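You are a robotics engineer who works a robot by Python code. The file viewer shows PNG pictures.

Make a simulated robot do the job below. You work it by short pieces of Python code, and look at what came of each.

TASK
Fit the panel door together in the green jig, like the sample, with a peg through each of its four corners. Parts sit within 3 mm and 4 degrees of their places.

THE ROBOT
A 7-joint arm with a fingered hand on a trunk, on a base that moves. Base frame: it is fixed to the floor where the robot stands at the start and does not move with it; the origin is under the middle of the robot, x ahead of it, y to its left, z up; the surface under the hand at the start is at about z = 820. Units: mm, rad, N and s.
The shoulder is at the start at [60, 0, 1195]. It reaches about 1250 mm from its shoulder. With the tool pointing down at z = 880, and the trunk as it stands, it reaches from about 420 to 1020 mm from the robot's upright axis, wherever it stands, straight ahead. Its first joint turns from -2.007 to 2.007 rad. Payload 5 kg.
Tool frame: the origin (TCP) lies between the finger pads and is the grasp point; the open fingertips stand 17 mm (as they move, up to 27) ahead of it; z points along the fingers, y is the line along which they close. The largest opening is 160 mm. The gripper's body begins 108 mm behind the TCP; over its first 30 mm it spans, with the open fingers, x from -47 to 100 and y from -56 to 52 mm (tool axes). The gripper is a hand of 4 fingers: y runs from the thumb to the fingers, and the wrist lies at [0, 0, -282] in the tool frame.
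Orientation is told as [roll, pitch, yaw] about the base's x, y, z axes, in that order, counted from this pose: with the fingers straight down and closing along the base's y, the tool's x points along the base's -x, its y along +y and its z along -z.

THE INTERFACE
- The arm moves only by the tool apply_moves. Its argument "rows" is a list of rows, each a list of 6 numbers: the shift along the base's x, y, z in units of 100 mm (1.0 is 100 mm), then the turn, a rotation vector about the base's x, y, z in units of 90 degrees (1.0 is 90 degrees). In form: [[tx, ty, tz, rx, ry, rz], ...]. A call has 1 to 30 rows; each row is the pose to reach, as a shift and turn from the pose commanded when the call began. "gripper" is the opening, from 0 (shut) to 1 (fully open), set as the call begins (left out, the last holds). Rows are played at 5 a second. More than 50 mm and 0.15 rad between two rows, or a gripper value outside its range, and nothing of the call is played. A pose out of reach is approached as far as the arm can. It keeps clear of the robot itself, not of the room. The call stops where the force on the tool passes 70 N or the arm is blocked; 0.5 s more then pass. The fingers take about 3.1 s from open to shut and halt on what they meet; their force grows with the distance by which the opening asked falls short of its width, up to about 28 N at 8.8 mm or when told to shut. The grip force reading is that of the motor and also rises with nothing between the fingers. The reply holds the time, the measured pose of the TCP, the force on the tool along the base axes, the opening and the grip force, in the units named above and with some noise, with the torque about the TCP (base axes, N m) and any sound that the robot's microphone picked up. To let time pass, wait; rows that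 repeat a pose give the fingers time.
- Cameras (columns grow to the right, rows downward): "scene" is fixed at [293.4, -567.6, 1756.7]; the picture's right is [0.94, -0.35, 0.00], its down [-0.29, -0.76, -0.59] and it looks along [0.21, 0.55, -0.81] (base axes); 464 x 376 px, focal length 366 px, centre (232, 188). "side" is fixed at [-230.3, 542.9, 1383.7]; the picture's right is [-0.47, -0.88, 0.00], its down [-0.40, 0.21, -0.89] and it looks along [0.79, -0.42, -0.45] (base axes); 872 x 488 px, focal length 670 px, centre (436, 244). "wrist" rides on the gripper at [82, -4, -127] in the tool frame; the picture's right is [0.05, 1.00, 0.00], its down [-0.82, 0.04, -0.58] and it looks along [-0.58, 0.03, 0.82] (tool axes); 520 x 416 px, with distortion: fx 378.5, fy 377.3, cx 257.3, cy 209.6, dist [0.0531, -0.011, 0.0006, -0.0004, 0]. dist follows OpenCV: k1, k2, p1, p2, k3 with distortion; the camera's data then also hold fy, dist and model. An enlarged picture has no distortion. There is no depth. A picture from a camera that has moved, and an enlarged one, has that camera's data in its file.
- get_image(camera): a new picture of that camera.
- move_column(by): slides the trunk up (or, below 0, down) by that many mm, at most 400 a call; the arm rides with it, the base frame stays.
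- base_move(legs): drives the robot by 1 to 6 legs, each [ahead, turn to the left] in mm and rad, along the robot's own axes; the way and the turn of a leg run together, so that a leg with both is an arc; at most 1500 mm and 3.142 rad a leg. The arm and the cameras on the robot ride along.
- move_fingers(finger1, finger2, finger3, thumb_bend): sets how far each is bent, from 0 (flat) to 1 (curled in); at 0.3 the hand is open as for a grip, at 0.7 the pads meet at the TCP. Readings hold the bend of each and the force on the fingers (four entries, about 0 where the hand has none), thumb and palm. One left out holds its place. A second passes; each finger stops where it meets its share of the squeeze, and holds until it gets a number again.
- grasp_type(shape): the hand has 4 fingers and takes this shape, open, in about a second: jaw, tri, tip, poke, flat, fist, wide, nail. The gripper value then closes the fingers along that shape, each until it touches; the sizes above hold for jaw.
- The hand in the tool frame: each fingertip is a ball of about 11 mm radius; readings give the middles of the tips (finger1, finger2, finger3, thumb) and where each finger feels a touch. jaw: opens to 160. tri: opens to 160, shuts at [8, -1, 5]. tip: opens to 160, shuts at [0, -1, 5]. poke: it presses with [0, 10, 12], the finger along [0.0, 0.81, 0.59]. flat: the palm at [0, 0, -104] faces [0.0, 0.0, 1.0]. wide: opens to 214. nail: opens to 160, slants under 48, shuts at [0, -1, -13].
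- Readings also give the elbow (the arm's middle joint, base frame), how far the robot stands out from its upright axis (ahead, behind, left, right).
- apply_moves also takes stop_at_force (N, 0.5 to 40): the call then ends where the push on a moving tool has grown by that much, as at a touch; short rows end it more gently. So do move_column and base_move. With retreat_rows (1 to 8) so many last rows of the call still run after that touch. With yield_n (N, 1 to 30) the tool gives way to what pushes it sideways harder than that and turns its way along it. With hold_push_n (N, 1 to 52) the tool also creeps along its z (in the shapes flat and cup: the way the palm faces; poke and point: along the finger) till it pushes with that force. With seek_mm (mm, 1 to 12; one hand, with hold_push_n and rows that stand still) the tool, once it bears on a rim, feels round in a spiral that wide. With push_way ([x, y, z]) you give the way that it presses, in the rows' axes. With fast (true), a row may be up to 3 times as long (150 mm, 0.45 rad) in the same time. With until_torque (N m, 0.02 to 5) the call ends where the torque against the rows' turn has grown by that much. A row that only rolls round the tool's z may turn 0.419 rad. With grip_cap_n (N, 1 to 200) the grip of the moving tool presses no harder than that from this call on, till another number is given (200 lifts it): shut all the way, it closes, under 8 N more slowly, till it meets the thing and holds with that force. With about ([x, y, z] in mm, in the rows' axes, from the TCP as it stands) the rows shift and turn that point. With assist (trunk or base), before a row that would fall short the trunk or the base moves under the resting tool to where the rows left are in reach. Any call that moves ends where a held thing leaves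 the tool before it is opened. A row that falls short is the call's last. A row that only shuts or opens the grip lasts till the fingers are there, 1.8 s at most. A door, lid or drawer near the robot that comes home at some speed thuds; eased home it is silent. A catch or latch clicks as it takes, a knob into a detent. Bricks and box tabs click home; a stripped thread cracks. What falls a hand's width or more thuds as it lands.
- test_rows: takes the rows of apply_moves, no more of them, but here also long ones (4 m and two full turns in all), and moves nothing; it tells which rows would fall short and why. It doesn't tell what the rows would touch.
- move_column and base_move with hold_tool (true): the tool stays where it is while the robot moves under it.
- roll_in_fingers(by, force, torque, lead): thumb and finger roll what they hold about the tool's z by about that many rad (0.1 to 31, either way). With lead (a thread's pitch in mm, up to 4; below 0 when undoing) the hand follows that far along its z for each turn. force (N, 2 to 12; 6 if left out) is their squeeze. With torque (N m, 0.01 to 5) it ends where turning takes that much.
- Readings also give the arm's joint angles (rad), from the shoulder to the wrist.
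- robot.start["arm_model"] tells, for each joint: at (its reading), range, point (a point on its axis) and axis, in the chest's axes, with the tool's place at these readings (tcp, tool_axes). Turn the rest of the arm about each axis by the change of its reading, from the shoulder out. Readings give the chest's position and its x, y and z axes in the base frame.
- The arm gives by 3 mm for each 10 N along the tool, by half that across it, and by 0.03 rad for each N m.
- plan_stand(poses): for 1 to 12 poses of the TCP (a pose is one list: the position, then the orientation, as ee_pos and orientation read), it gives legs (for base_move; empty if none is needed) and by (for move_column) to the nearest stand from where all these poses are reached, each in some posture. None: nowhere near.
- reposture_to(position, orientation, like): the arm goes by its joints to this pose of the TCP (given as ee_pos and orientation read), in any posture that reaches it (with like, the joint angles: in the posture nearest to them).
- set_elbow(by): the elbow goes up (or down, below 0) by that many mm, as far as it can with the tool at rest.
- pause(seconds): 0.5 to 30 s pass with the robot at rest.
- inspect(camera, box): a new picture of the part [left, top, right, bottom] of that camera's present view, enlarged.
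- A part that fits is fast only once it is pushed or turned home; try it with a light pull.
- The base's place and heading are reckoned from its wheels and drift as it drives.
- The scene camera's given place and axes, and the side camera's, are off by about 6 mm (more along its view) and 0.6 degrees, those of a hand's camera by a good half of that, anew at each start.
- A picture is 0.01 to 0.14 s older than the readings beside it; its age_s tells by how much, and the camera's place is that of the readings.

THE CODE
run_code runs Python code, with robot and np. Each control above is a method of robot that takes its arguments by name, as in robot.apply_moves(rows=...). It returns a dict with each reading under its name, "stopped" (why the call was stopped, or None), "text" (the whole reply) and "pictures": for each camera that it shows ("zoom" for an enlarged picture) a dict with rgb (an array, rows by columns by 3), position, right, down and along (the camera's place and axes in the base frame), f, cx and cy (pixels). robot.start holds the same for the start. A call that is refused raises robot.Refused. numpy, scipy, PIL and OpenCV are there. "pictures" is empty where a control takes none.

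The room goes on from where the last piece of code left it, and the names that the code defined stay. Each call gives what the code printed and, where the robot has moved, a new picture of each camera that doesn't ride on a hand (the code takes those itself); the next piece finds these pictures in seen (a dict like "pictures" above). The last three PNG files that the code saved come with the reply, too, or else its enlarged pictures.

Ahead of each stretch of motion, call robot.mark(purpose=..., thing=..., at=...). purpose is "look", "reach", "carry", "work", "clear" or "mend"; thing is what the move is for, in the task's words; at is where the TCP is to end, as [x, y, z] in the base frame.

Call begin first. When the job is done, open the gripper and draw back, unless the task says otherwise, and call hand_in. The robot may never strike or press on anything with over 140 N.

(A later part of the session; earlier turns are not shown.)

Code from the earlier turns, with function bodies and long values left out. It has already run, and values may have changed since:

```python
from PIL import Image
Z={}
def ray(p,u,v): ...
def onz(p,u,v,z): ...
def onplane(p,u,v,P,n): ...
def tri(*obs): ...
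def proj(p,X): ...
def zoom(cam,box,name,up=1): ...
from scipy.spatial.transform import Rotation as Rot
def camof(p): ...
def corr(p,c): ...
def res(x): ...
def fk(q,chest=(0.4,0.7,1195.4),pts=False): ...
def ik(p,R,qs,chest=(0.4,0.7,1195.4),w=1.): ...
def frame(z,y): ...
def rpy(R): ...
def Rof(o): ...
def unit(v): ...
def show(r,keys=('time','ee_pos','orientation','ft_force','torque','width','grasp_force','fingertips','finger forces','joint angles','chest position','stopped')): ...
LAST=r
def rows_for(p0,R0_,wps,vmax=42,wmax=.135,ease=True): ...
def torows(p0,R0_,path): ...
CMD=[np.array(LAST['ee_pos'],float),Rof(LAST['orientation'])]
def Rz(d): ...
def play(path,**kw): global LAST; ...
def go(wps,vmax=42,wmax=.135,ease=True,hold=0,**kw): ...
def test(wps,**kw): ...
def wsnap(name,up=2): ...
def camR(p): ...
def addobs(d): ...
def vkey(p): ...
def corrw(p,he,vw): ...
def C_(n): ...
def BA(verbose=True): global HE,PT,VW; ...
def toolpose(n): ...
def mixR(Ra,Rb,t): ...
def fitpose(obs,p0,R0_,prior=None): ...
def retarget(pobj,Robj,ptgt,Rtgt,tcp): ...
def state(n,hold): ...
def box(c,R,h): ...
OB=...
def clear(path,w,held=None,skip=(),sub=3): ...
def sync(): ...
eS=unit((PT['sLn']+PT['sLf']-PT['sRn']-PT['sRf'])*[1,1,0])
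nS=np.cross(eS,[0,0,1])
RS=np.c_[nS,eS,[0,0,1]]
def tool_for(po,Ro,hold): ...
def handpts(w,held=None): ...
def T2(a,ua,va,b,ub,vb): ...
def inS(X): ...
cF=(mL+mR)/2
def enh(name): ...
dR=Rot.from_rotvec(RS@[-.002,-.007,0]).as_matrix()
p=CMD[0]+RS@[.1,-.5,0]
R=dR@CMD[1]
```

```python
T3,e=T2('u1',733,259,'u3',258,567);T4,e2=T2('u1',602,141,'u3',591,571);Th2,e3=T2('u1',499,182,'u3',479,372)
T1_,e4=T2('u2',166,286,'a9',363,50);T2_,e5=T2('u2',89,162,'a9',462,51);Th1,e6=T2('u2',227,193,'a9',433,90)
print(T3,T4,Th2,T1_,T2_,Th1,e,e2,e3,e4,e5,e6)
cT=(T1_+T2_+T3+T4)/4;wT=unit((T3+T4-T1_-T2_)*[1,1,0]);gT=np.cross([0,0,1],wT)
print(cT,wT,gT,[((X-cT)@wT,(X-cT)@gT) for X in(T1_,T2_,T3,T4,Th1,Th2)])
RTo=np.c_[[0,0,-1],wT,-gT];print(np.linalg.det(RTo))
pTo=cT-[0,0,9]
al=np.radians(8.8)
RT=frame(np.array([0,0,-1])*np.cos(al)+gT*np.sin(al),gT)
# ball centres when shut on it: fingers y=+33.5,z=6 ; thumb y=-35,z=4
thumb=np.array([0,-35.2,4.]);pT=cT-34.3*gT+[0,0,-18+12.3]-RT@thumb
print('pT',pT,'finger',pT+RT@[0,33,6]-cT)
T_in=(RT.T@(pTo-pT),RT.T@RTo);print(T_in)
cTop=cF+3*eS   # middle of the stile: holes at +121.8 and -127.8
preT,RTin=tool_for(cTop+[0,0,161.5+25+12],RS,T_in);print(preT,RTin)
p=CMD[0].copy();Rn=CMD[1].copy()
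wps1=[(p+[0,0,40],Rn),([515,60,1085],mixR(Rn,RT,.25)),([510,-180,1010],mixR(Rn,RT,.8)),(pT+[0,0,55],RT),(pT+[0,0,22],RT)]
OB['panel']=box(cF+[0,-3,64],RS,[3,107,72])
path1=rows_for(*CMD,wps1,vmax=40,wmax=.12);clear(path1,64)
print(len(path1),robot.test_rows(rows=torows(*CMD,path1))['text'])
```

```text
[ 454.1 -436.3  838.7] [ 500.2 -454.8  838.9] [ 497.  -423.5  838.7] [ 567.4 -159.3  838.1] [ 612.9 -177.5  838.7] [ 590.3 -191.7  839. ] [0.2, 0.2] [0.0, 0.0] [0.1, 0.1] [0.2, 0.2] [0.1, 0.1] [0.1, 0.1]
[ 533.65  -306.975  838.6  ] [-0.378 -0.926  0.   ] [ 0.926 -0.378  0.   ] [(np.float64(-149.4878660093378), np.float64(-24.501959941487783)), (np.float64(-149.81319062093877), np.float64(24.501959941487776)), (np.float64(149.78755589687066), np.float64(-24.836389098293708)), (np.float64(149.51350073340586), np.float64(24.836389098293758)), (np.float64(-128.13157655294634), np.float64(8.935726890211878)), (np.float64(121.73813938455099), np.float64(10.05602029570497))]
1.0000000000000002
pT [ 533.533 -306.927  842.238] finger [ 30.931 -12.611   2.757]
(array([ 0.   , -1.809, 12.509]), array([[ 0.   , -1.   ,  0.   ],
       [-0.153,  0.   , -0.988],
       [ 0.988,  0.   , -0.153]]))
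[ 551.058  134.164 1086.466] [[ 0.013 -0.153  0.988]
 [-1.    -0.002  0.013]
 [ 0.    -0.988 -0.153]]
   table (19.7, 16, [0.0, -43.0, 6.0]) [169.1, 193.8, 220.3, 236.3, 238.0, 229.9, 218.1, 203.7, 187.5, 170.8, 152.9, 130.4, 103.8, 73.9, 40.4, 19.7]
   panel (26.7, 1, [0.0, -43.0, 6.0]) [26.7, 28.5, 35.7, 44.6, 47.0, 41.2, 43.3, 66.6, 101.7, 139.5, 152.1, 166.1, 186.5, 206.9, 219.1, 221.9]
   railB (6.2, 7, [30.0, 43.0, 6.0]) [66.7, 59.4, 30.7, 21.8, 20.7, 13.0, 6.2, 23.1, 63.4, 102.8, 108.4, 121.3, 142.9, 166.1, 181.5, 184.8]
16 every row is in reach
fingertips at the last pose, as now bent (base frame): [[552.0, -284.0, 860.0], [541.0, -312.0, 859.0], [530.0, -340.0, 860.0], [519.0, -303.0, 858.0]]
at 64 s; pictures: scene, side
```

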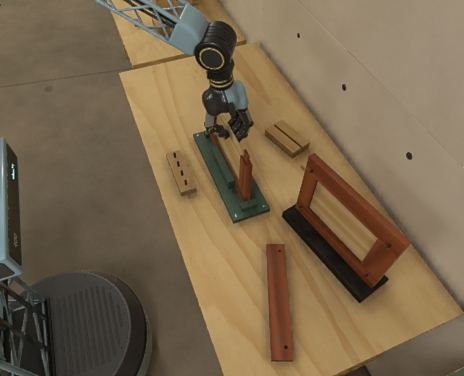

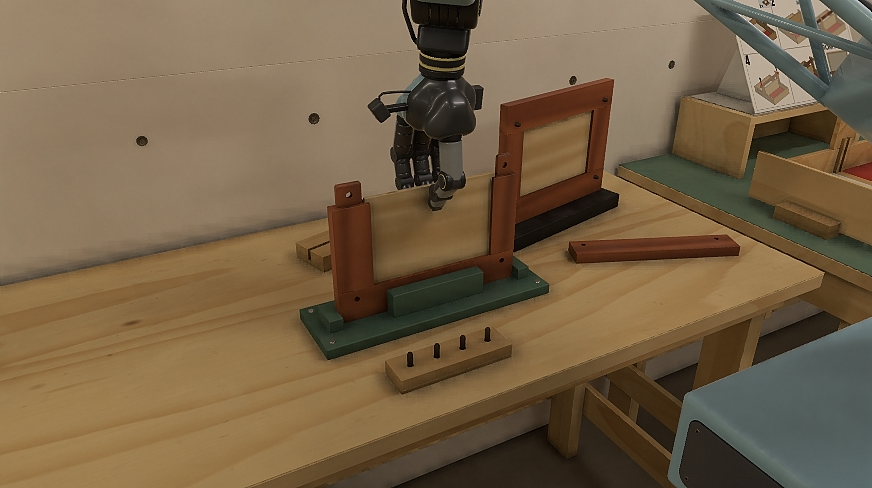

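```python
wps1=[(p+[0,0,40],Rn),([500,85,1092],mixR(Rn,RT,.2)),([480,-40,1080],mixR(Rn,RT,.5)),([510,-210,1000],mixR(Rn,RT,.85)),(pT+[0,0,55],RT),(pT+[0,0,22],RT)]
path1=rows_for(*CMD,wps1,vmax=40,wmax=.12);clear(path1,64)
heldT=[[x,y-1.8,12.5,12] for x in range(-140,141,20) for y in(-14,14)]
def carryT(sign,order=1.):
    yaw0=np.degrees(np.arctan2(wT[1],wT[0]));yaw1=np.degrees(np.arctan2(eS[1],eS[0]));dy=(yaw1-yaw0)%360
    if sign<0:dy-=360
    def Rr(a,b): return Rz(dy*a)@Rot.from_rotvec(wT*b*np.pi/2*sg).as_matrix()@RT
    sg=1
    if not np.allclose(Rr(1,1),RTin,atol=.01):sg=-1
    assert np.allclose(Rr(1,1),RTin,atol=.01)
    return [(pT+[0,0,30],Rr(0,0)),([505,-290,960],Rr(.2,.0)),([470,-250,1040],Rr(.45,.1)),([450,-180,1100],Rr(.7,.3)),([470,-50,1130],Rr(.9,.6)),([520,90,1120],Rr(1,.9)),(preT,RTin)]
for sign in(-1,1):
    w=carryT(sign);pa=rows_for(pT,RT,w,vmax=45,wmax=.14)
    full=path1[3::4]+[(pT,RT)]+pa[1::2]+[pa[-1]]
    print(sign,len(pa),len(full));print(robot.test_rows(rows=torows(*CMD,full))['text'])
```

```text
table (19.7, 17, [0.0, -43.0, 6.0]) [168.9, 193.9, 223.2, 242.5, 246.4, 242.2, 236.7, 228.4, 214.6, 196.8, 176.5, 155.4, 132.2, 105.0, 74.3, 40.1, 19.7]
   panel (26.7, 1, [0.0, -43.0, 6.0]) [26.7, 28.8, 36.6, 50.8, 59.3, 58.9, 58.0, 68.9, 90.7, 118.8, 151.0, 162.0, 170.7, 187.2, 206.6, 219.0, 221.9]
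   railB (30.1, 8, [30.0, 43.0, 6.0]) [66.7, 61.2, 45.4, 37.5, 35.3, 33.4, 30.9, 30.1, 47.3, 78.5, 113.6, 118.3, 125.8, 143.5, 165.7, 181.4, 184.8]
-1 27 19
would fall short: row 9, 10, 11, 12, 13, 14, 15, 16, 17, 18, 19 (row 9: joint 7 at its end (1 is at the shoulder); short by 6.0 mm and 0.052 rad; another posture of the arm reaches the last pose; with assist the robot looks for a place from which the rows are in reach)
fingertips at the last pose, as now bent (base frame): [[553.0, 103.0, 1075.0], [553.0, 133.0, 1075.0], [551.0, 163.0, 1074.0], [554.0, 134.0, 1098.0]]
1 32 22
every row is in reach
fingertips at the last pose, as now bent (base frame): [[553.0, 103.0, 1075.0], [553.0, 133.0, 1075.0], [551.0, 163.0, 1074.0], [554.0, 134.0, 1098.0]]
at 64 s; pictures: scene, side
```

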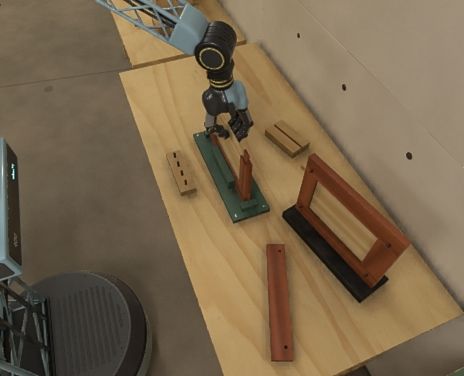

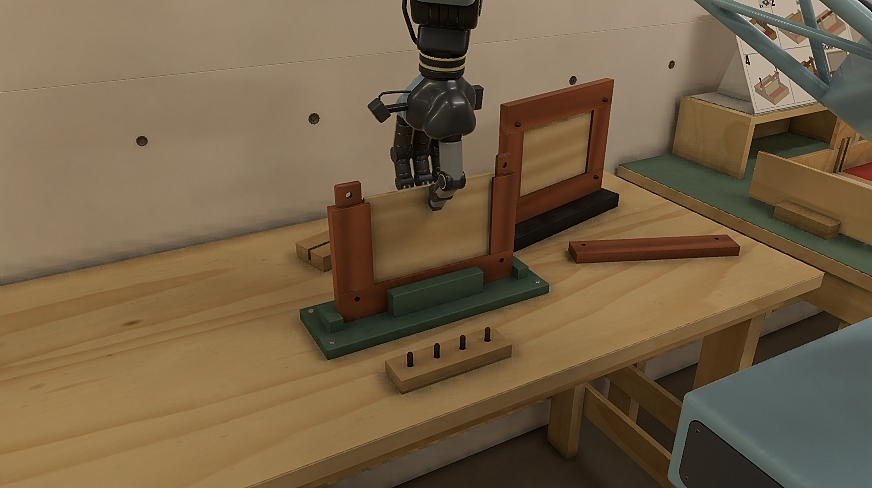

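```python
robot.mark(purpose='clear',thing='panel',at=[float(x) for x in p+[0,0,40]])
r=go([(CMD[0],CMD[1])],gripper=.12)
robot.mark(purpose='reach',thing='top stile',at=[float(x) for x in pT])
r=play(path1,gripper=.39)
wsnap('v0')
print(toolpose('v0')[0],CMD[0],Rot.from_matrix(toolpose('v0')[1]@RT.T).as_rotvec())
zoom('side',[560,160,760,272],'v1')
zoom('scene',[235,230,335,370],'v2',2)
```

```text
time: 65.3; ee_pos: [562.8, 127.3, 1006.5]; orientation: [0.123, 0.014, -1.568]; ft_force: [-0.4, -0.6, 0.4]; torque: [0.02, -0.01, -0.01]; width: 19.4; grasp_force: 0.1; fingertips: [[29.8, 20.4, 6.0], [-0.8, 19.4, 6.6], [-30.5, 20.4, 5.8], [-0.2, -22.3, 4.5]]; finger forces: [0.1, 0.1, 0.0, 0.0, 0.1, 0.1]; joint angles: [-0.946, 0.911, -1.107, 1.813, -2.107, -0.963, 2.553]; chest position: [-173.0, 0.5, 1199.2]; stopped: None
time: 69.2; ee_pos: [531.8, -308.9, 865.4]; orientation: [0.146, 0.001, -1.955]; ft_force: [-0.1, 0.6, -0.2]; torque: [0.0, -0.02, -0.01]; width: 61.2; grasp_force: 0.0; fingertips: [[29.7, 41.0, 5.7], [0.8, 40.0, 5.8], [-29.9, 40.7, 5.8], [0.9, -43.0, 4.0]]; finger forces: [0.0, 0.1, 0.0, 0.0, 0.1, 0.0]; joint angles: [-0.199, 1.087, -0.935, 1.77, -1.873, -0.829, 2.171]; chest position: [-173.0, 0.2, 1198.7]; stopped: None
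[ 532.601 -308.75   863.965] [ 533.533 -306.927  864.238] [0.003 0.002 0.004]
at 69 s; pictures: scene, side, v0.png, v1.png, v2.png
```

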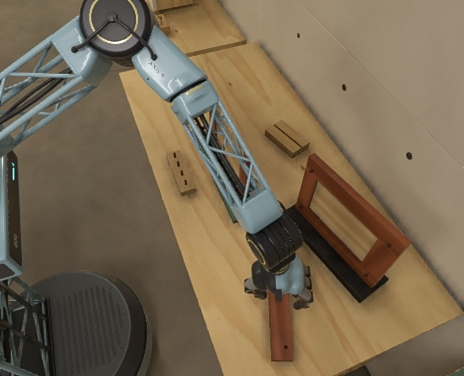

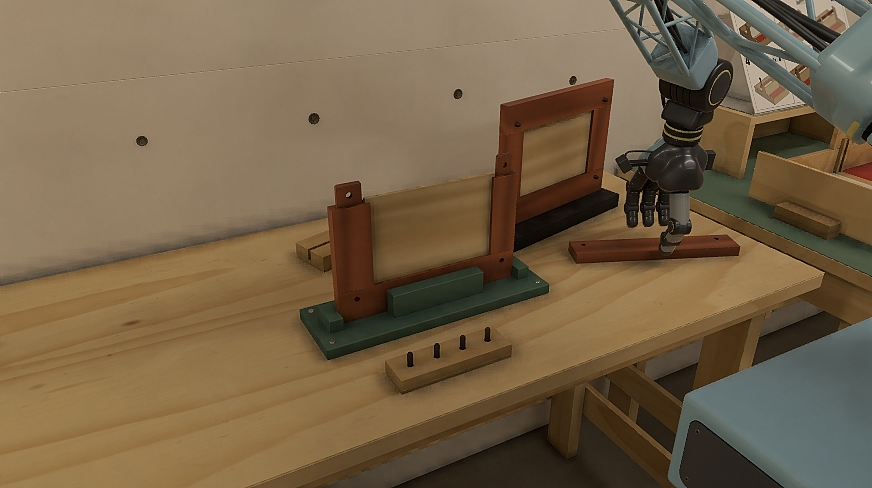

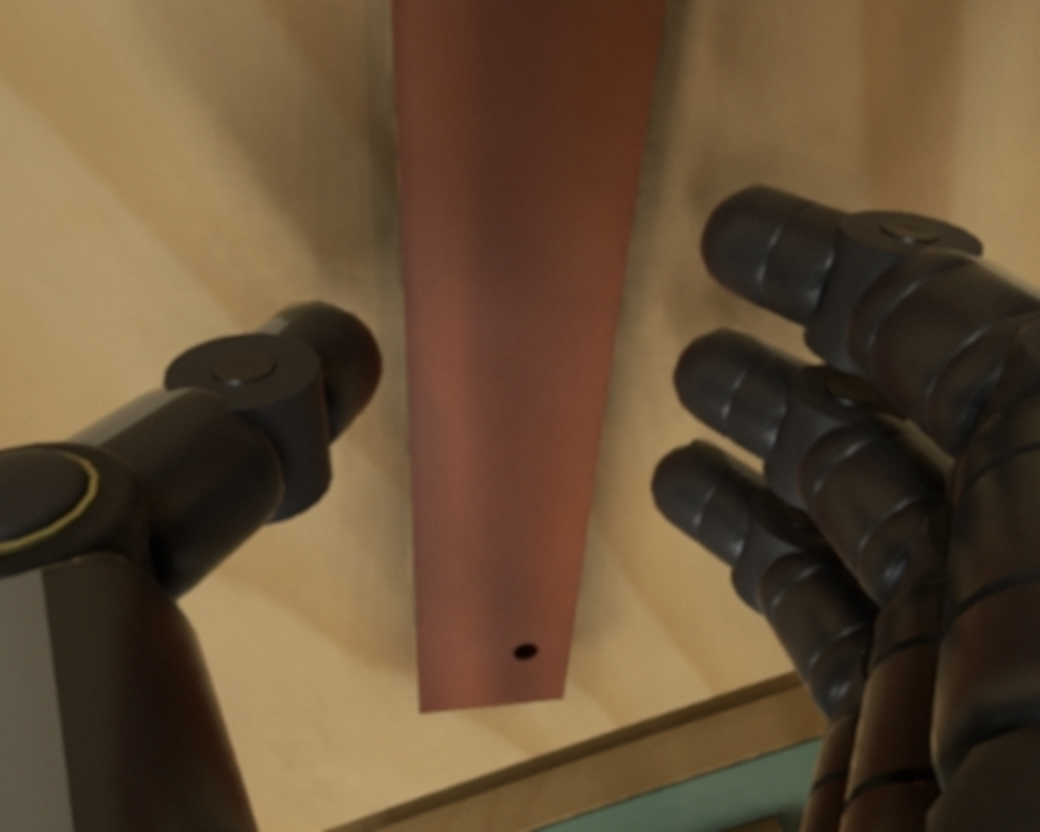

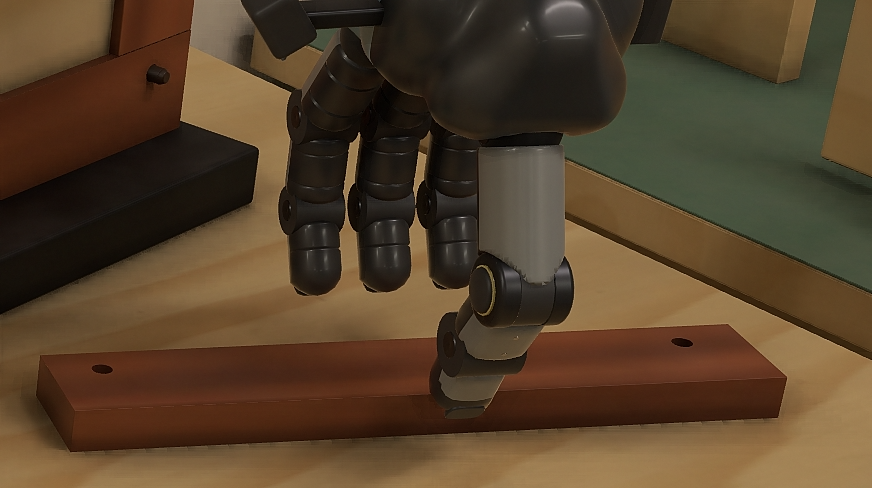

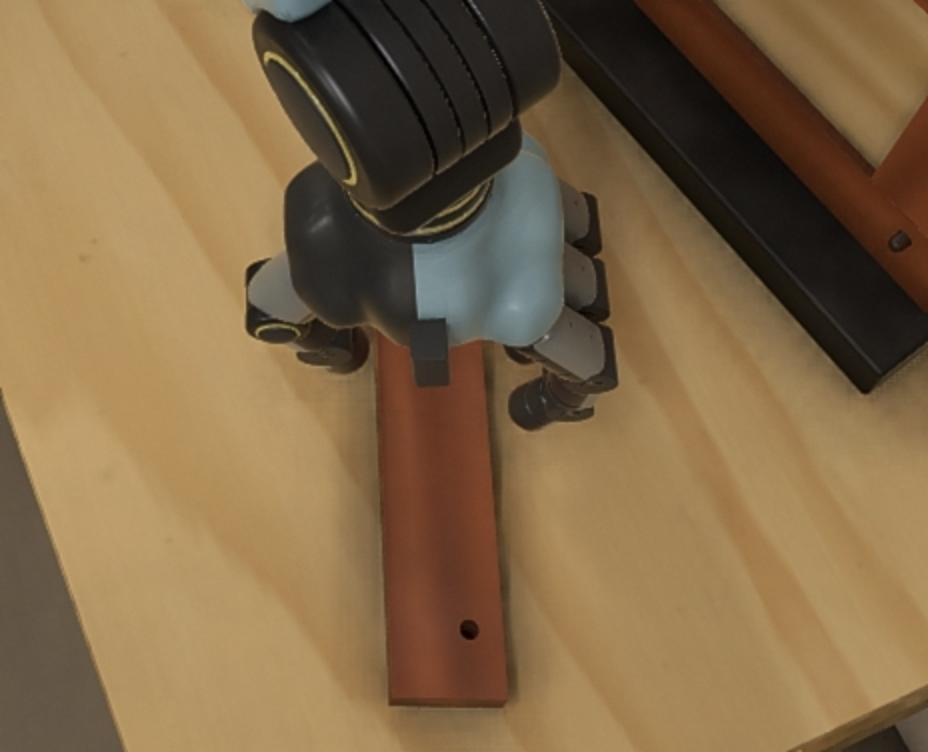

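```python
zT=838.7
for u,v in[(419,713),(563,698),(525,651),(391,0),(666,0)]:
    X=onz(C_('v0'),u,v,zT)-cT;print(round(X@wT,1),round(X@gT,1))
d=(toolpose('v0')[0]+np.array(LAST['ee_pos']))/2-CMD[0];print(d,d@wT,d@gT)
```

```text
148.5 -23.8
148.4 25.6
121.1 10.5
-62.9 -24.9
-64.7 24.9
[-1.333 -1.898  0.444] 2.2602946809661053 -0.5175356079584316
at 69 s; pictures: none, as the robot has not moved
```

```python
p=CMD[0]+.8*gT-2.3*wT;p[2]=840.5
r=go([(p+[0,0,6],RT)],vmax=10,ease=False)
r=go([(p,RT)],vmax=2,ease=False,stop_at_force=2.5)
wsnap('v3')
print(toolpose('v3')[0])
```

```text
time: 70.1; ee_pos: [533.3, -305.5, 848.4]; orientation: [0.148, -0.001, -1.954]; ft_force: [0.0, 0.1, 0.3]; torque: [-0.01, -0.01, -0.05]; width: 61.2; grasp_force: 0.0; fingertips: [[29.7, 41.0, 5.7], [0.8, 40.0, 5.8], [-29.9, 40.7, 5.8], [0.9, -43.0, 4.0]]; finger forces: [0.0, 0.0, 0.0, 0.0, 0.0, 0.0]; joint angles: [-0.194, 1.108, -0.916, 1.765, -1.848, -0.812, 2.159]; chest position: [-173.0, 0.3, 1198.7]; stopped: None
time: 71.2; ee_pos: [532.7, -307.7, 846.4]; orientation: [0.148, 0.001, -1.954]; ft_force: [0.3, -1.2, 0.2]; torque: [0.01, 0.05, -0.01]; width: 62.0; grasp_force: 0.1; fingertips: [[29.7, 41.0, 5.7], [0.8, 40.0, 5.8], [-29.9, 40.7, 5.8], [0.4, -43.7, 3.6]]; finger forces: [0.0, 0.1, 0.0, 0.1, 0.6, 0.1]; joint angles: [-0.19, 1.112, -0.915, 1.763, -1.847, -0.812, 2.159]; chest position: [-173.0, 0.3, 1198.7]; stopped: stopped in row 3: the force on the tool changed by as much as was asked; the commanded pose now lies on the row's line, as far along as the tool got
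[ 534.447 -306.563  844.545]
at 71 s; pictures: scene, side, v3.png
```

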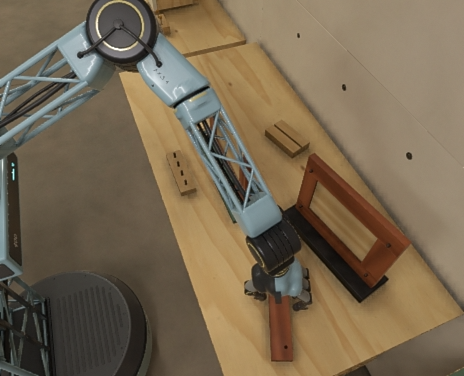

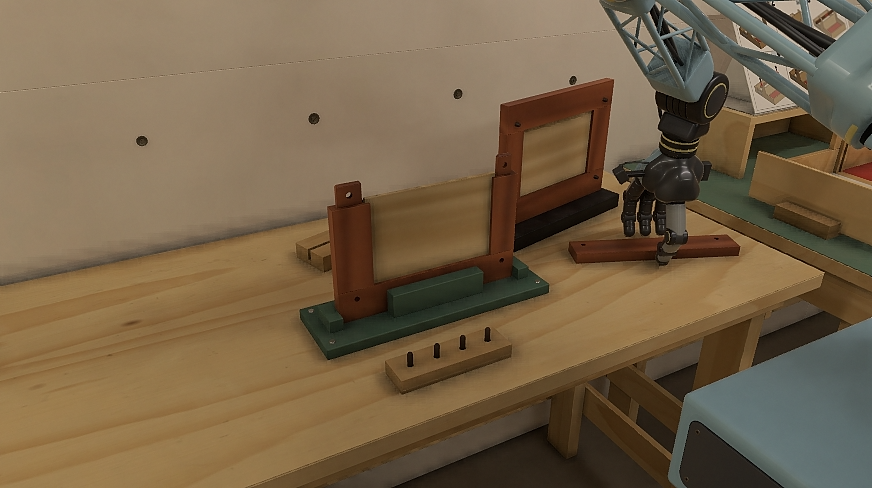

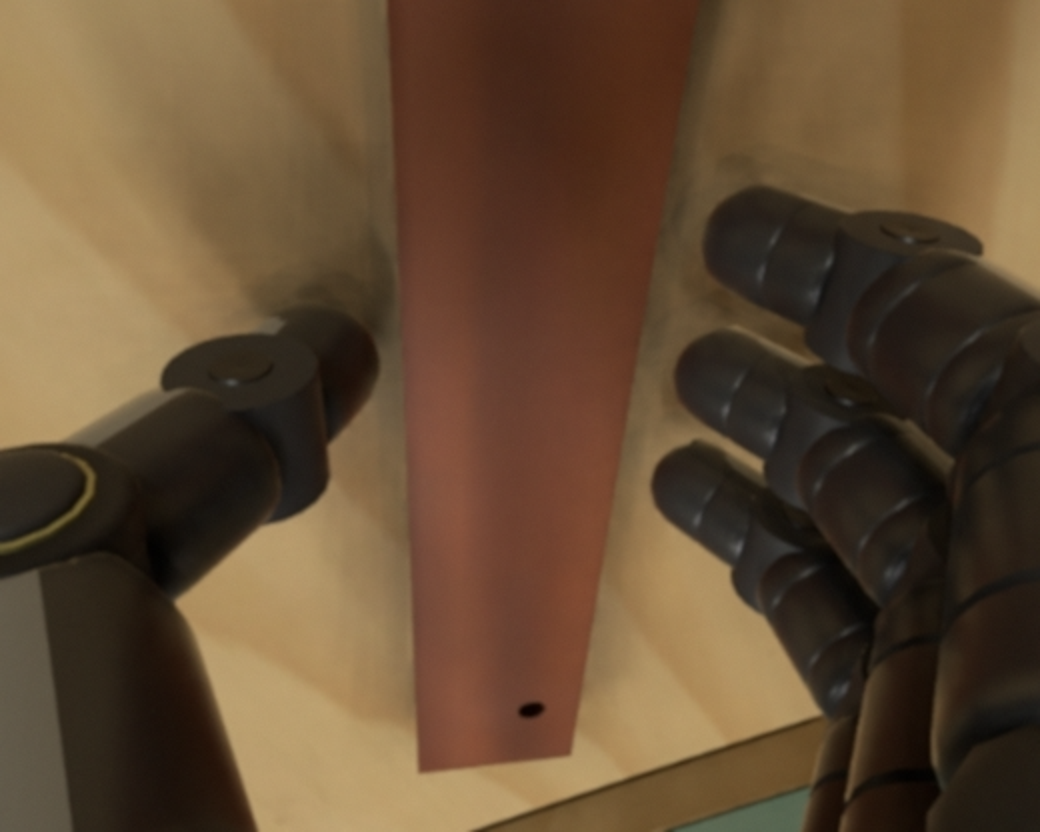

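```python
for n,pts in[('v0',[(419,713),(563,698),(391,0),(666,0)]),('v3',[(419,773),(570,756),(388,0),(698,0)])]:
  for zz in(837.7,838.7,839.7,840.7):
    X=[onz(C_(n),u,v,zz)-cT for u,v in pts];print(n,zz,round((X[1]-X[0])@gT,2),round((X[3]-X[2])@gT,2),round(X[0]@wT,1),round((X[2]+X[3])@gT/2,1))
zoom('side',[635,215,705,275],'v4')
zoom('scene',[238,265,318,320],'v5',2)
```

```text
v0 837.7 49.73 50.1 150.0 0.1
v0 838.7 49.41 49.77 148.5 -0.0
v0 839.7 49.09 49.45 147.0 -0.2
v0 840.7 48.77 49.12 145.5 -0.4
v3 837.7 49.28 49.59 150.1 0.1
v3 838.7 48.91 49.22 148.3 -0.1
v3 839.7 48.54 48.86 146.6 -0.3
v3 840.7 48.18 48.49 144.8 -0.5
at 71 s; pictures: v4.png, v5.png
```

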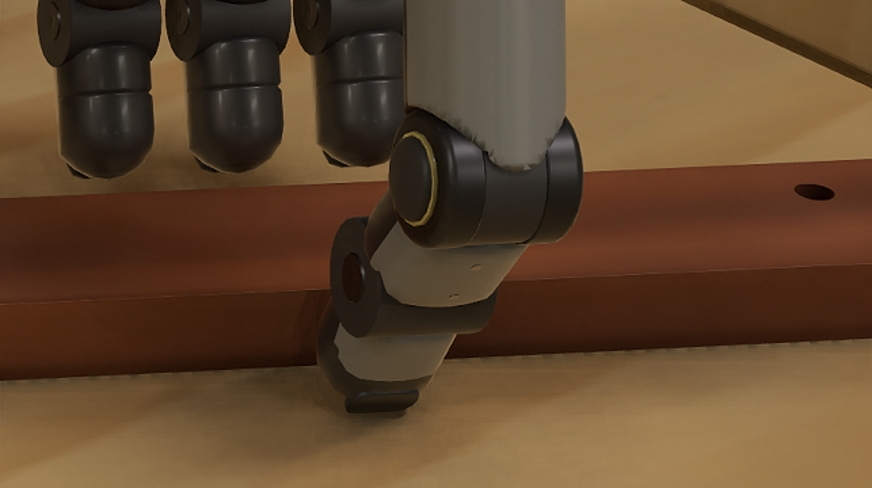

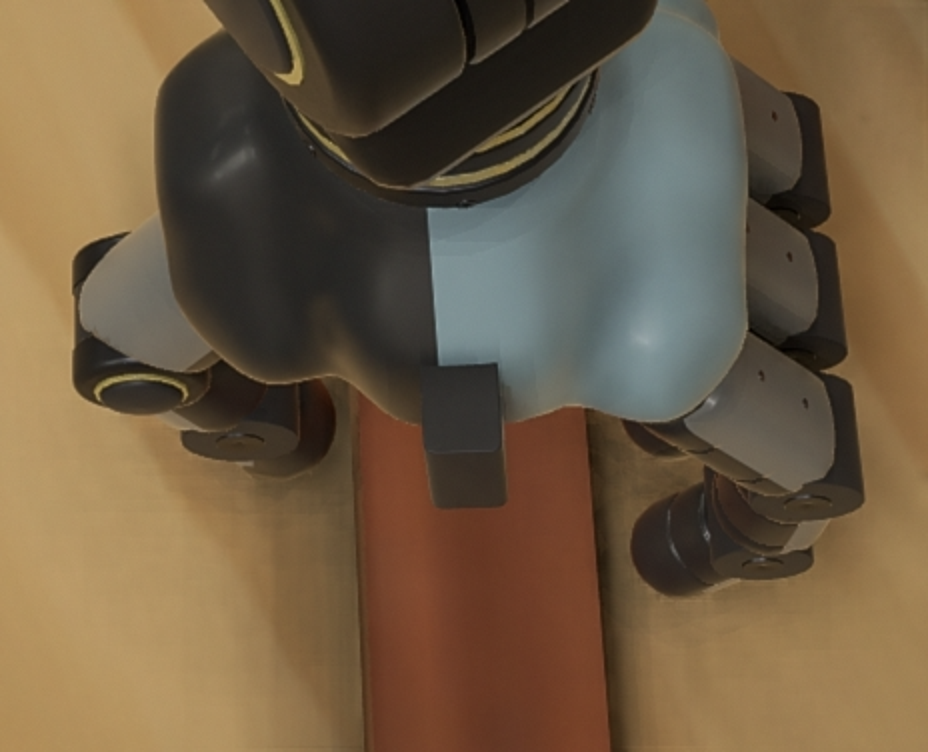

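```python
al=np.radians(6.6)
RT2=frame(np.array([0,0,-1])*np.cos(al)+gT*np.sin(al),gT)
dR=RT2@RT.T
th=CMD[1]@[0,-43.5,4]
r=go([(CMD[0]+th-dR@th+[0,0,.1],dR@CMD[1])],ease=False)
r=go([(CMD[0],CMD[1])],gripper=.15)
print(r['text'])
wsnap('v6')
print(toolpose('v6')[0])
zoom('scene',[238,265,318,320],'v7',2)
```

```text
time: 72.3; ee_pos: [533.5, -307.8, 844.0]; orientation: [0.114, -0.001, -1.957]; ft_force: [-0.8, -1.2, 2.9]; torque: [0.03, 0.16, 0.09]; width: 62.3; grasp_force: 0.0; fingertips: [[29.7, 41.0, 5.7], [0.8, 40.0, 5.8], [-29.9, 40.7, 5.8], [0.4, -43.7, 3.6]]; finger forces: [0.1, 0.1, 0.0, 0.0, 3.2, 0.1]; joint angles: [-0.188, 1.131, -0.927, 1.73, -1.89, -0.85, 2.206]; chest position: [-173.1, 0.2, 1198.7]; stopped: None
time: 73.5; ee_pos: [533.9, -307.6, 843.3]; orientation: [0.114, -0.001, -1.957]; ft_force: [-1.0, 0.7, 0.5]; torque: [-0.01, 0.01, 0.02]; width: 43.9; grasp_force: 27.7; fingertips: [[29.2, 31.7, 7.2], [0.2, 32.5, 6.1], [-29.8, 31.8, 5.5], [-0.3, -35.0, 4.2]]; finger forces: [9.3, 8.6, 8.6, 0.0, 27.8, 0.0]; joint angles: [-0.188, 1.131, -0.925, 1.731, -1.887, -0.85, 2.204]; chest position: [-173.1, 0.3, 1198.6]; stopped: None
time: 73.5
ee_pos: [533.9, -307.6, 843.3]
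orientation: [0.114, -0.001, -1.957]
ft_force: [-1.0, 0.7, 0.5]
mean force: [-0.42, -0.11, 2.4]
torque: [-0.01, 0.01, 0.02]
width: 43.9
grasp_force: 27.7
shape: jaw
bend: [0.59, 0.59, 0.59, 0.59]
finger forces: [9.3, 8.6, 8.6, 0.0, 27.8, 0.0]
fingertips: [[29.2, 31.7, 7.2], [0.2, 32.5, 6.1], [-29.8, 31.8, 5.5], [-0.3, -35.0, 4.2]]
touch: [[30.0, 24.5, 7.2], [0.4, 23.3, 7.6], [-30.2, 24.3, 7.4], [0.7, -25.4, 5.5]]
joint angles: [-0.188, 1.131, -0.925, 1.731, -1.887, -0.85, 2.204]
elbow: [343.6, 50.6, 1387.1]
joints allow a turn about the tool's z of: [0.873, -5.76]
trunk travel left (down, up): [-554.0, 436.0]
robot x, y, heading: [-173.1, -4.3, -0.005]
stands out: [792.0, 310.0, 350.0, 371.0]
chest position: [-173.1, 0.3, 1198.6]
chest axes: [[1.0, -0.003, 0.0], [0.003, 1.0, -0.0001], [0.0, 0.0001, 1.0]]
[ 536.031 -304.588  842.328]
at 74 s; pictures: scene, side, v6.png, v7.png
```

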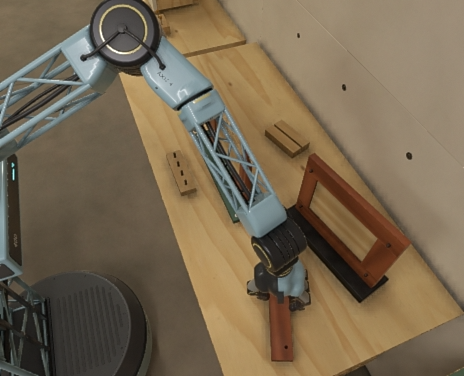

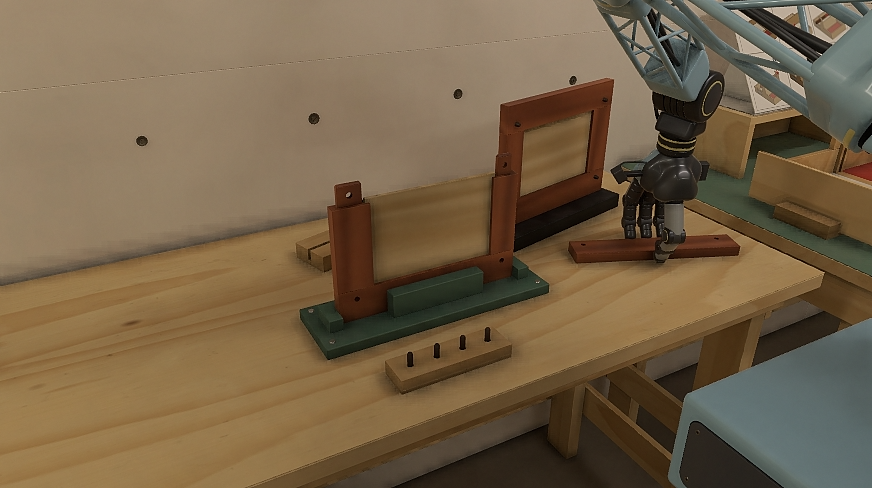

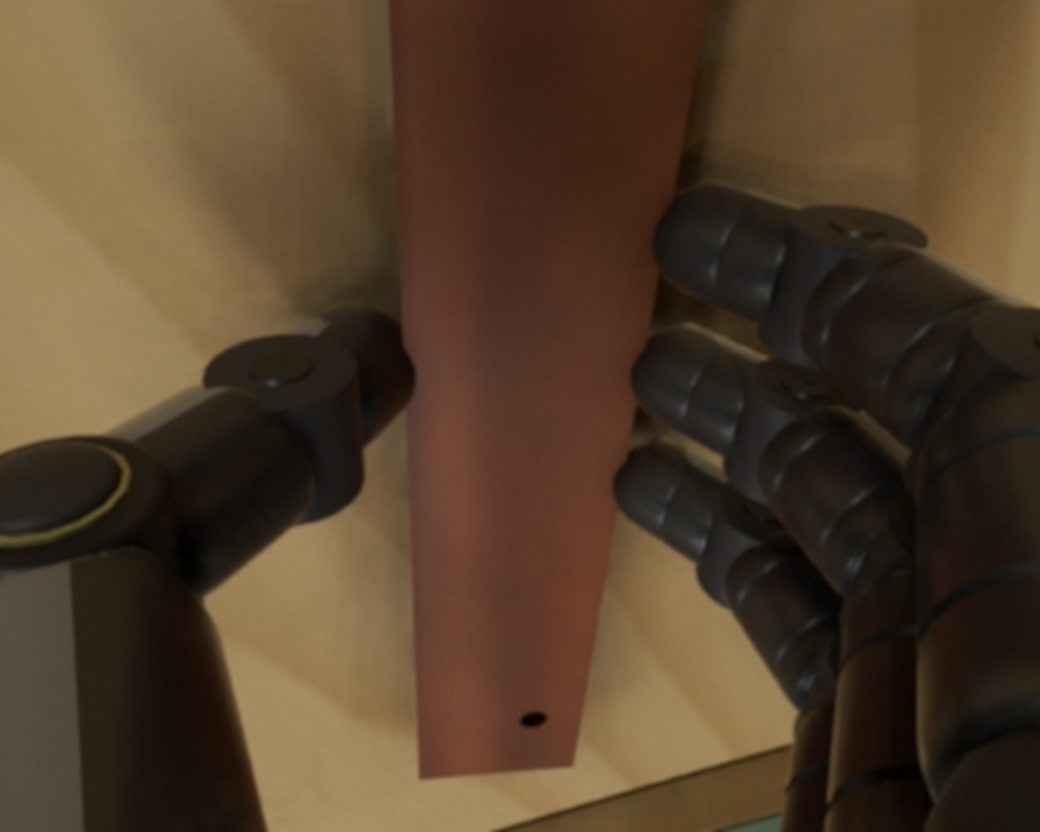

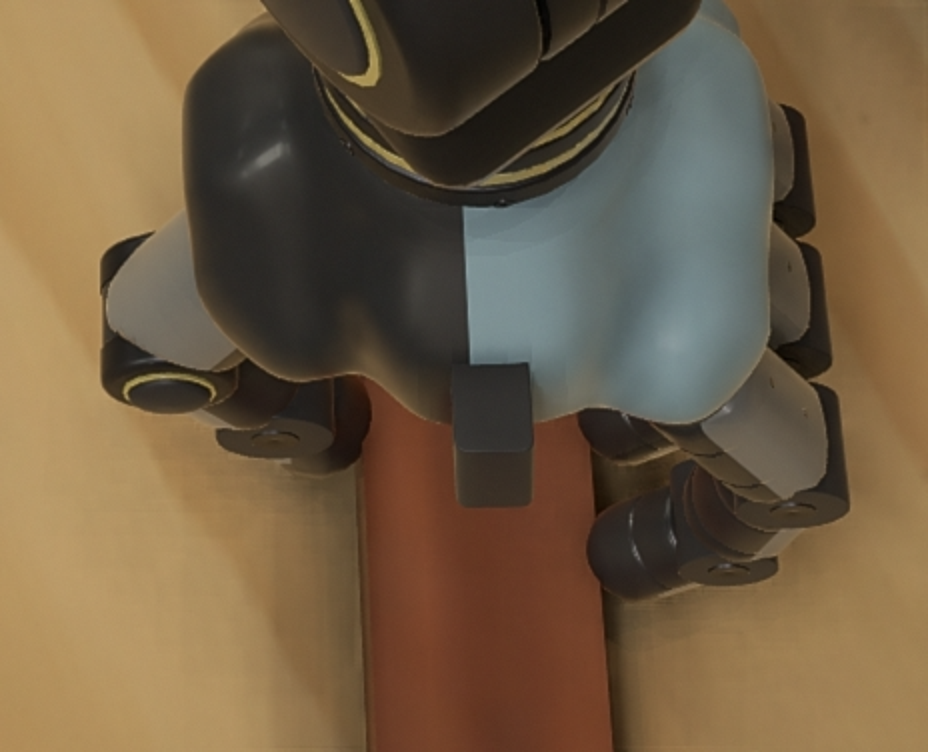

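```python
RT=Rof(LAST['orientation']);pTg=np.array([534.3,-306.5,843.0]);CMD[0]=pTg.copy();CMD[1]=RT.copy()
pTo=cT-[0,0,9.3]
T_in=(RT.T@(pTo-pTg),RT.T@RTo);print(T_in)
preT,RTin=tool_for(cTop+[0,0,161.5+25+12],RS,T_in);print(preT)
pT=pTg
w=carryT(1)
w[1]=([500,-292,965],w[1][1])
pathT=rows_for(*CMD,w,vmax=36,wmax=.125);clear(pathT,44,heldT);print(len(pathT))
print(robot.test_rows(rows=torows(*CMD,pathT[1::2]+[pathT[-1]]))['text'])
```

```text
(array([-0.671, -1.979, 13.564]), array([[ 0.001, -1.   ,  0.001],
       [-0.114, -0.001, -0.994],
       [ 0.994,  0.001, -0.114]]))
[ 550.005  133.466 1085.917]
   table (2.1, 1, [140.0, -16.0, 12.0]) [2.1, 23.4, 47.0, 65.6, 81.3, 95.1, 107.9, 120.0, 131.2, 142.0, 152.6, 162.9, 173.2, 183.0, 192.1, 199.5, 206.2, 213.5, 221.1, 229.1, 237.1, 245.1, 251.3, 254.3, 258.2, 262.5, 265.7, 268.1, 269.3, 266.3, 258.6, 248.7, 238.5, 227.1, 201.8, 186.8]
   railA (10.3, 36, [-140.0, 12.0, 12.0]) [389.8, 384.9, 380.9, 379.7, 376.4, 376.0, 377.2, 381.5, 388.2, 396.7, 406.6, 410.5, 403.9, 398.5, 393.8, 388.5, 377.9, 367.6, 358.4, 350.2, 342.7, 323.4, 299.9, 275.4, 250.2, 224.7, 199.3, 174.3, 150.0, 125.7, 99.5, 75.0, 56.6, 45.5, 22.4, 10.3]
   panel (18.0, 36, [-30.0, 39.0, -3.0]) [183.5, 177.8, 175.1, 173.6, 172.6, 174.0, 180.0, 189.8, 202.0, 215.8, 218.5, 213.9, 211.1, 210.1, 206.6, 198.3, 191.6, 186.8, 184.0, 173.3, 150.5, 128.3, 110.8, 95.7, 84.9, 80.3, 80.3, 83.8, 86.2, 87.8, 88.3, 85.3, 75.0, 61.2, 34.2, 18.0]
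   railB (10.6, 36, [120.0, 12.0, 12.0]) [149.3, 141.8, 138.0, 136.6, 135.5, 137.2, 144.4, 155.5, 169.1, 184.2, 178.9, 173.7, 170.5, 169.5, 164.3, 155.2, 148.5, 144.2, 142.4, 131.4, 107.5, 84.4, 65.9, 51.5, 46.2, 47.1, 52.8, 57.9, 66.2, 73.6, 74.9, 68.0, 55.5, 45.5, 22.6, 10.6]
36
every row is in reach
fingertips at the last pose, as now bent (base frame): [[552.0, 104.0, 1053.0], [551.0, 134.0, 1053.0], [551.0, 164.0, 1053.0], [556.0, 134.0, 1120.0]]
at 74 s; pictures: scene, side
```

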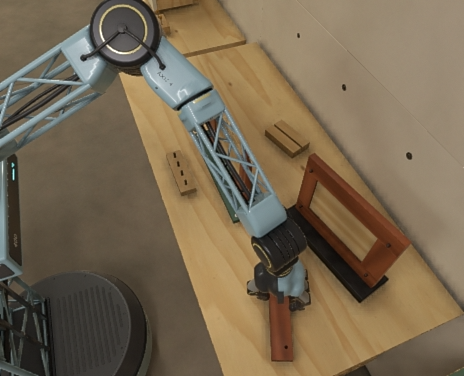

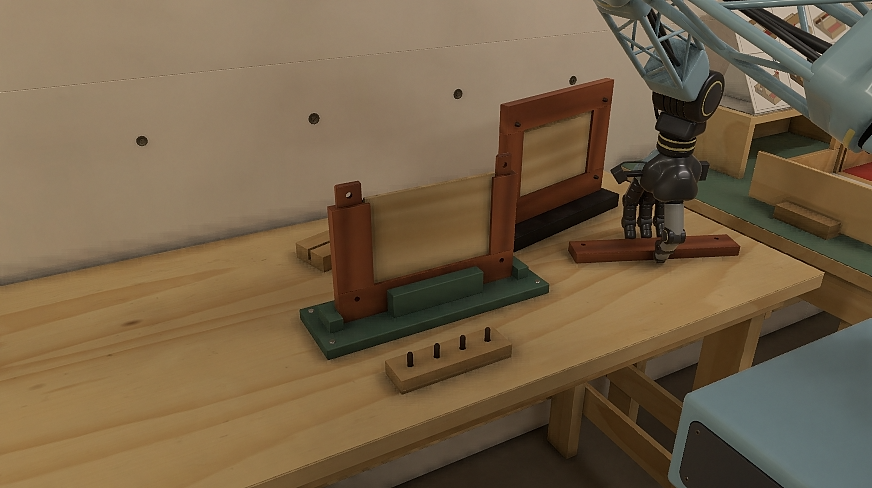

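```python
robot.mark(purpose='carry',thing='top stile onto the tenons',at=[float(x) for x in preT])
r=go([(pT+[0,0,10],RT),(pT+[-3,2,45],RT)],vmax=18,ease=False)
wsnap('v8')
a=Z['v6']['rgb'].astype(float);b=Z['v8']['rgb'].astype(float)
Image.fromarray(((a+b)/2).astype(np.uint8)).save('v9.png')
```

```text
time: 74.6; ee_pos: [529.9, -305.1, 887.7]; orientation: [0.115, -0.001, -1.957]; ft_force: [-0.4, -1.0, -2.5]; torque: [0.0, 0.01, -0.01]; width: 43.9; grasp_force: 27.4; fingertips: [[29.9, 31.8, 6.4], [0.2, 32.5, 6.1], [-29.8, 31.8, 5.5], [-0.3, -35.0, 4.2]]; finger forces: [9.8, 8.7, 8.7, 0.1, 27.6, 0.0]; joint angles: [-0.22, 1.075, -0.976, 1.756, -1.936, -0.888, 2.227]; chest position: [-172.7, 0.1, 1198.6]; stopped: None
at 75 s; pictures: scene, side, v8.png, v9.png
```

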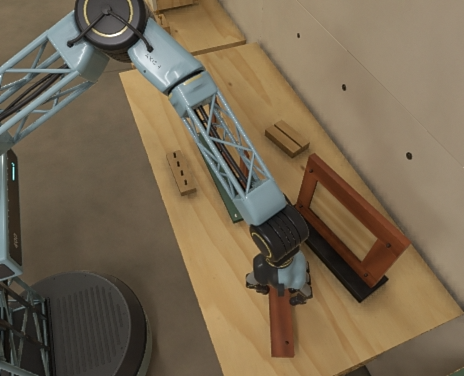

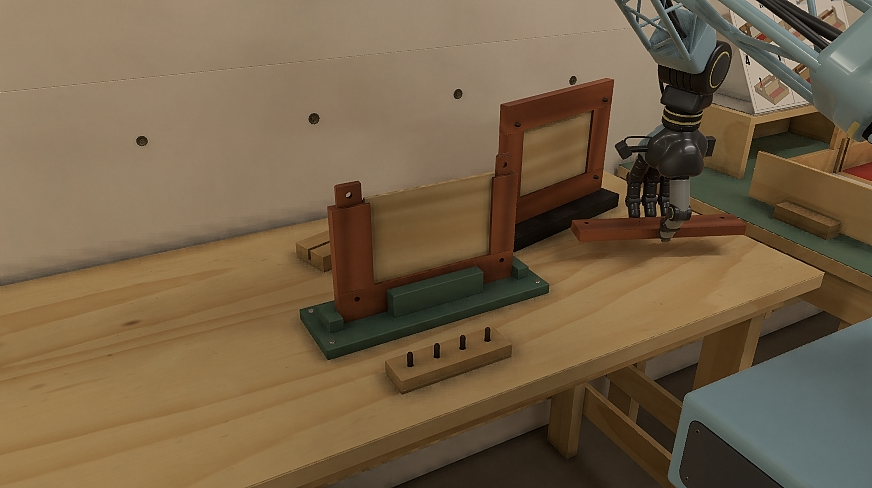

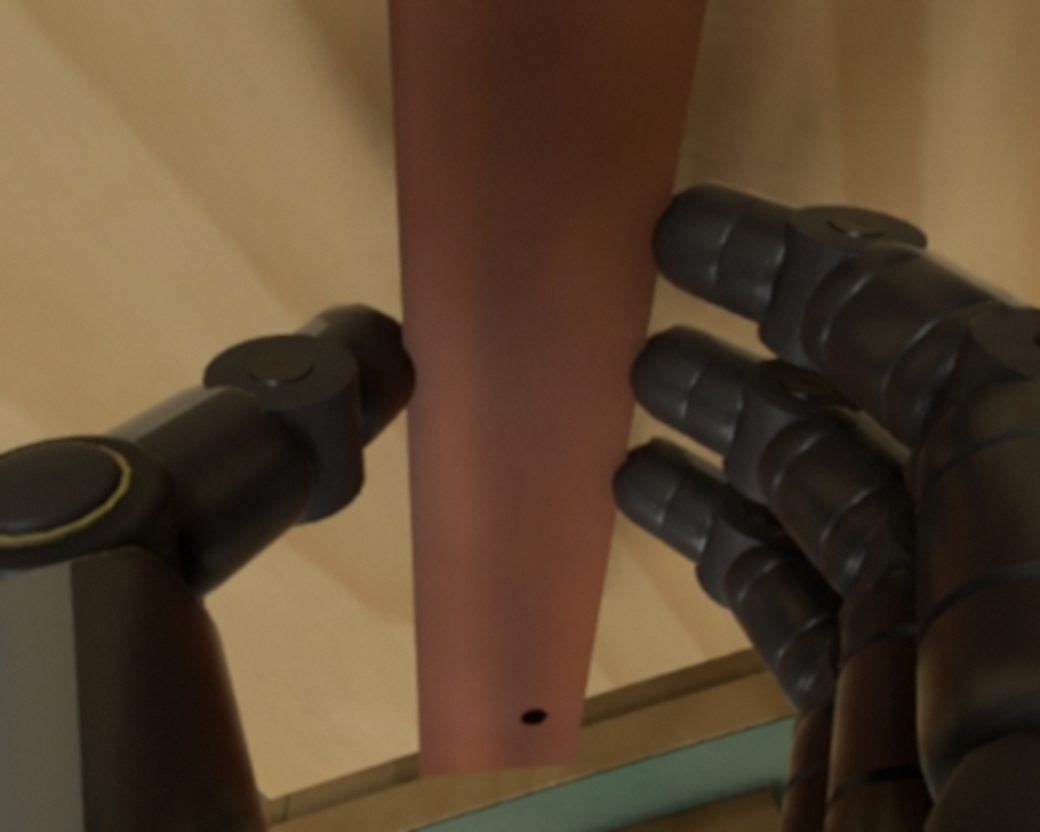

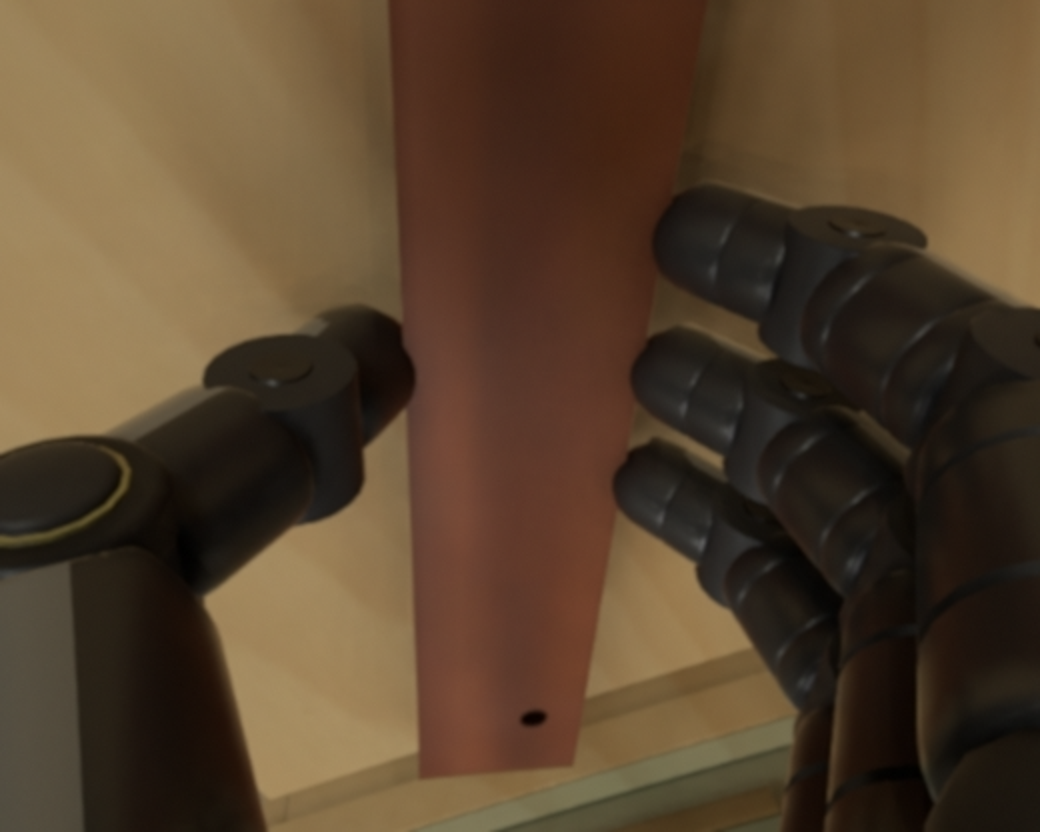

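```python
pathT=rows_for(*CMD,w[1:],vmax=40,wmax=.14);print(len(pathT));clear(pathT,44,heldT)
t=robot.test_rows(rows=torows(*CMD,pathT if len(pathT)<=30 else pathT[1::2]+[pathT[-1]]))['text'];print(t)
if t.startswith('every row'):
    r=play(pathT)
    wsnap('x0')
```

```text
31
   railA (10.3, 31, [-140.0, 12.0, 12.0]) [382.7, 378.9, 377.4, 375.5, 375.7, 379.0, 385.8, 395.1, 406.2, 409.5, 402.1, 396.5, 391.3, 381.0, 369.0, 358.4, 349.1, 340.7, 313.7, 286.4, 257.9, 229.0, 200.0, 171.5, 144.2, 115.5, 86.0, 61.7, 48.3, 24.1, 10.3]
   panel (18.0, 31, [-30.0, 39.0, -3.0]) [175.9, 173.9, 172.3, 172.1, 175.8, 184.7, 197.7, 213.1, 218.5, 213.4, 210.6, 209.5, 201.7, 193.2, 187.4, 184.0, 170.1, 144.2, 120.7, 102.0, 87.6, 80.6, 80.1, 83.8, 86.7, 88.3, 87.0, 79.2, 64.6, 36.2, 18.0]
   railB (10.6, 31, [120.0, 12.0, 12.0]) [139.3, 136.8, 135.1, 135.1, 139.5, 149.8, 164.3, 181.2, 178.9, 173.1, 170.0, 167.6, 158.7, 150.1, 144.7, 142.4, 128.0, 101.0, 76.3, 57.1, 46.6, 46.2, 52.2, 58.0, 67.7, 74.3, 72.0, 60.1, 48.2, 24.3, 10.6]
every row is in reach
fingertips at the last pose, as now bent (base frame): [[551.0, 104.0, 1053.0], [551.0, 134.0, 1053.0], [551.0, 164.0, 1053.0], [556.0, 134.0, 1120.0]]
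time: 82.0; ee_pos: [509.6, 67.8, 1124.6]; orientation: [-1.225, -0.006, 1.518]; ft_force: [0.5, -0.2, 0.1]; torque: [0.02, -0.02, 0.0]; width: 21.1; grasp_force: 24.8; fingertips: [[29.6, 19.3, 5.6], [0.6, 18.4, 5.1], [-30.1, 19.0, 4.6], [-0.3, -15.2, 1.3]]; finger forces: [0.0, 0.0, 0.0, 0.1, 0.0, 0.0]; joint angles: [-0.318, 0.34, -0.099, 2.543, -2.845, 0.967, -0.04]; chest position: [-172.6, 0.1, 1198.9]; stopped: stopped in row 13: the held thing left the tool; the commanded pose is now the measured one
at 82 s; pictures: scene, side, x0.png
```

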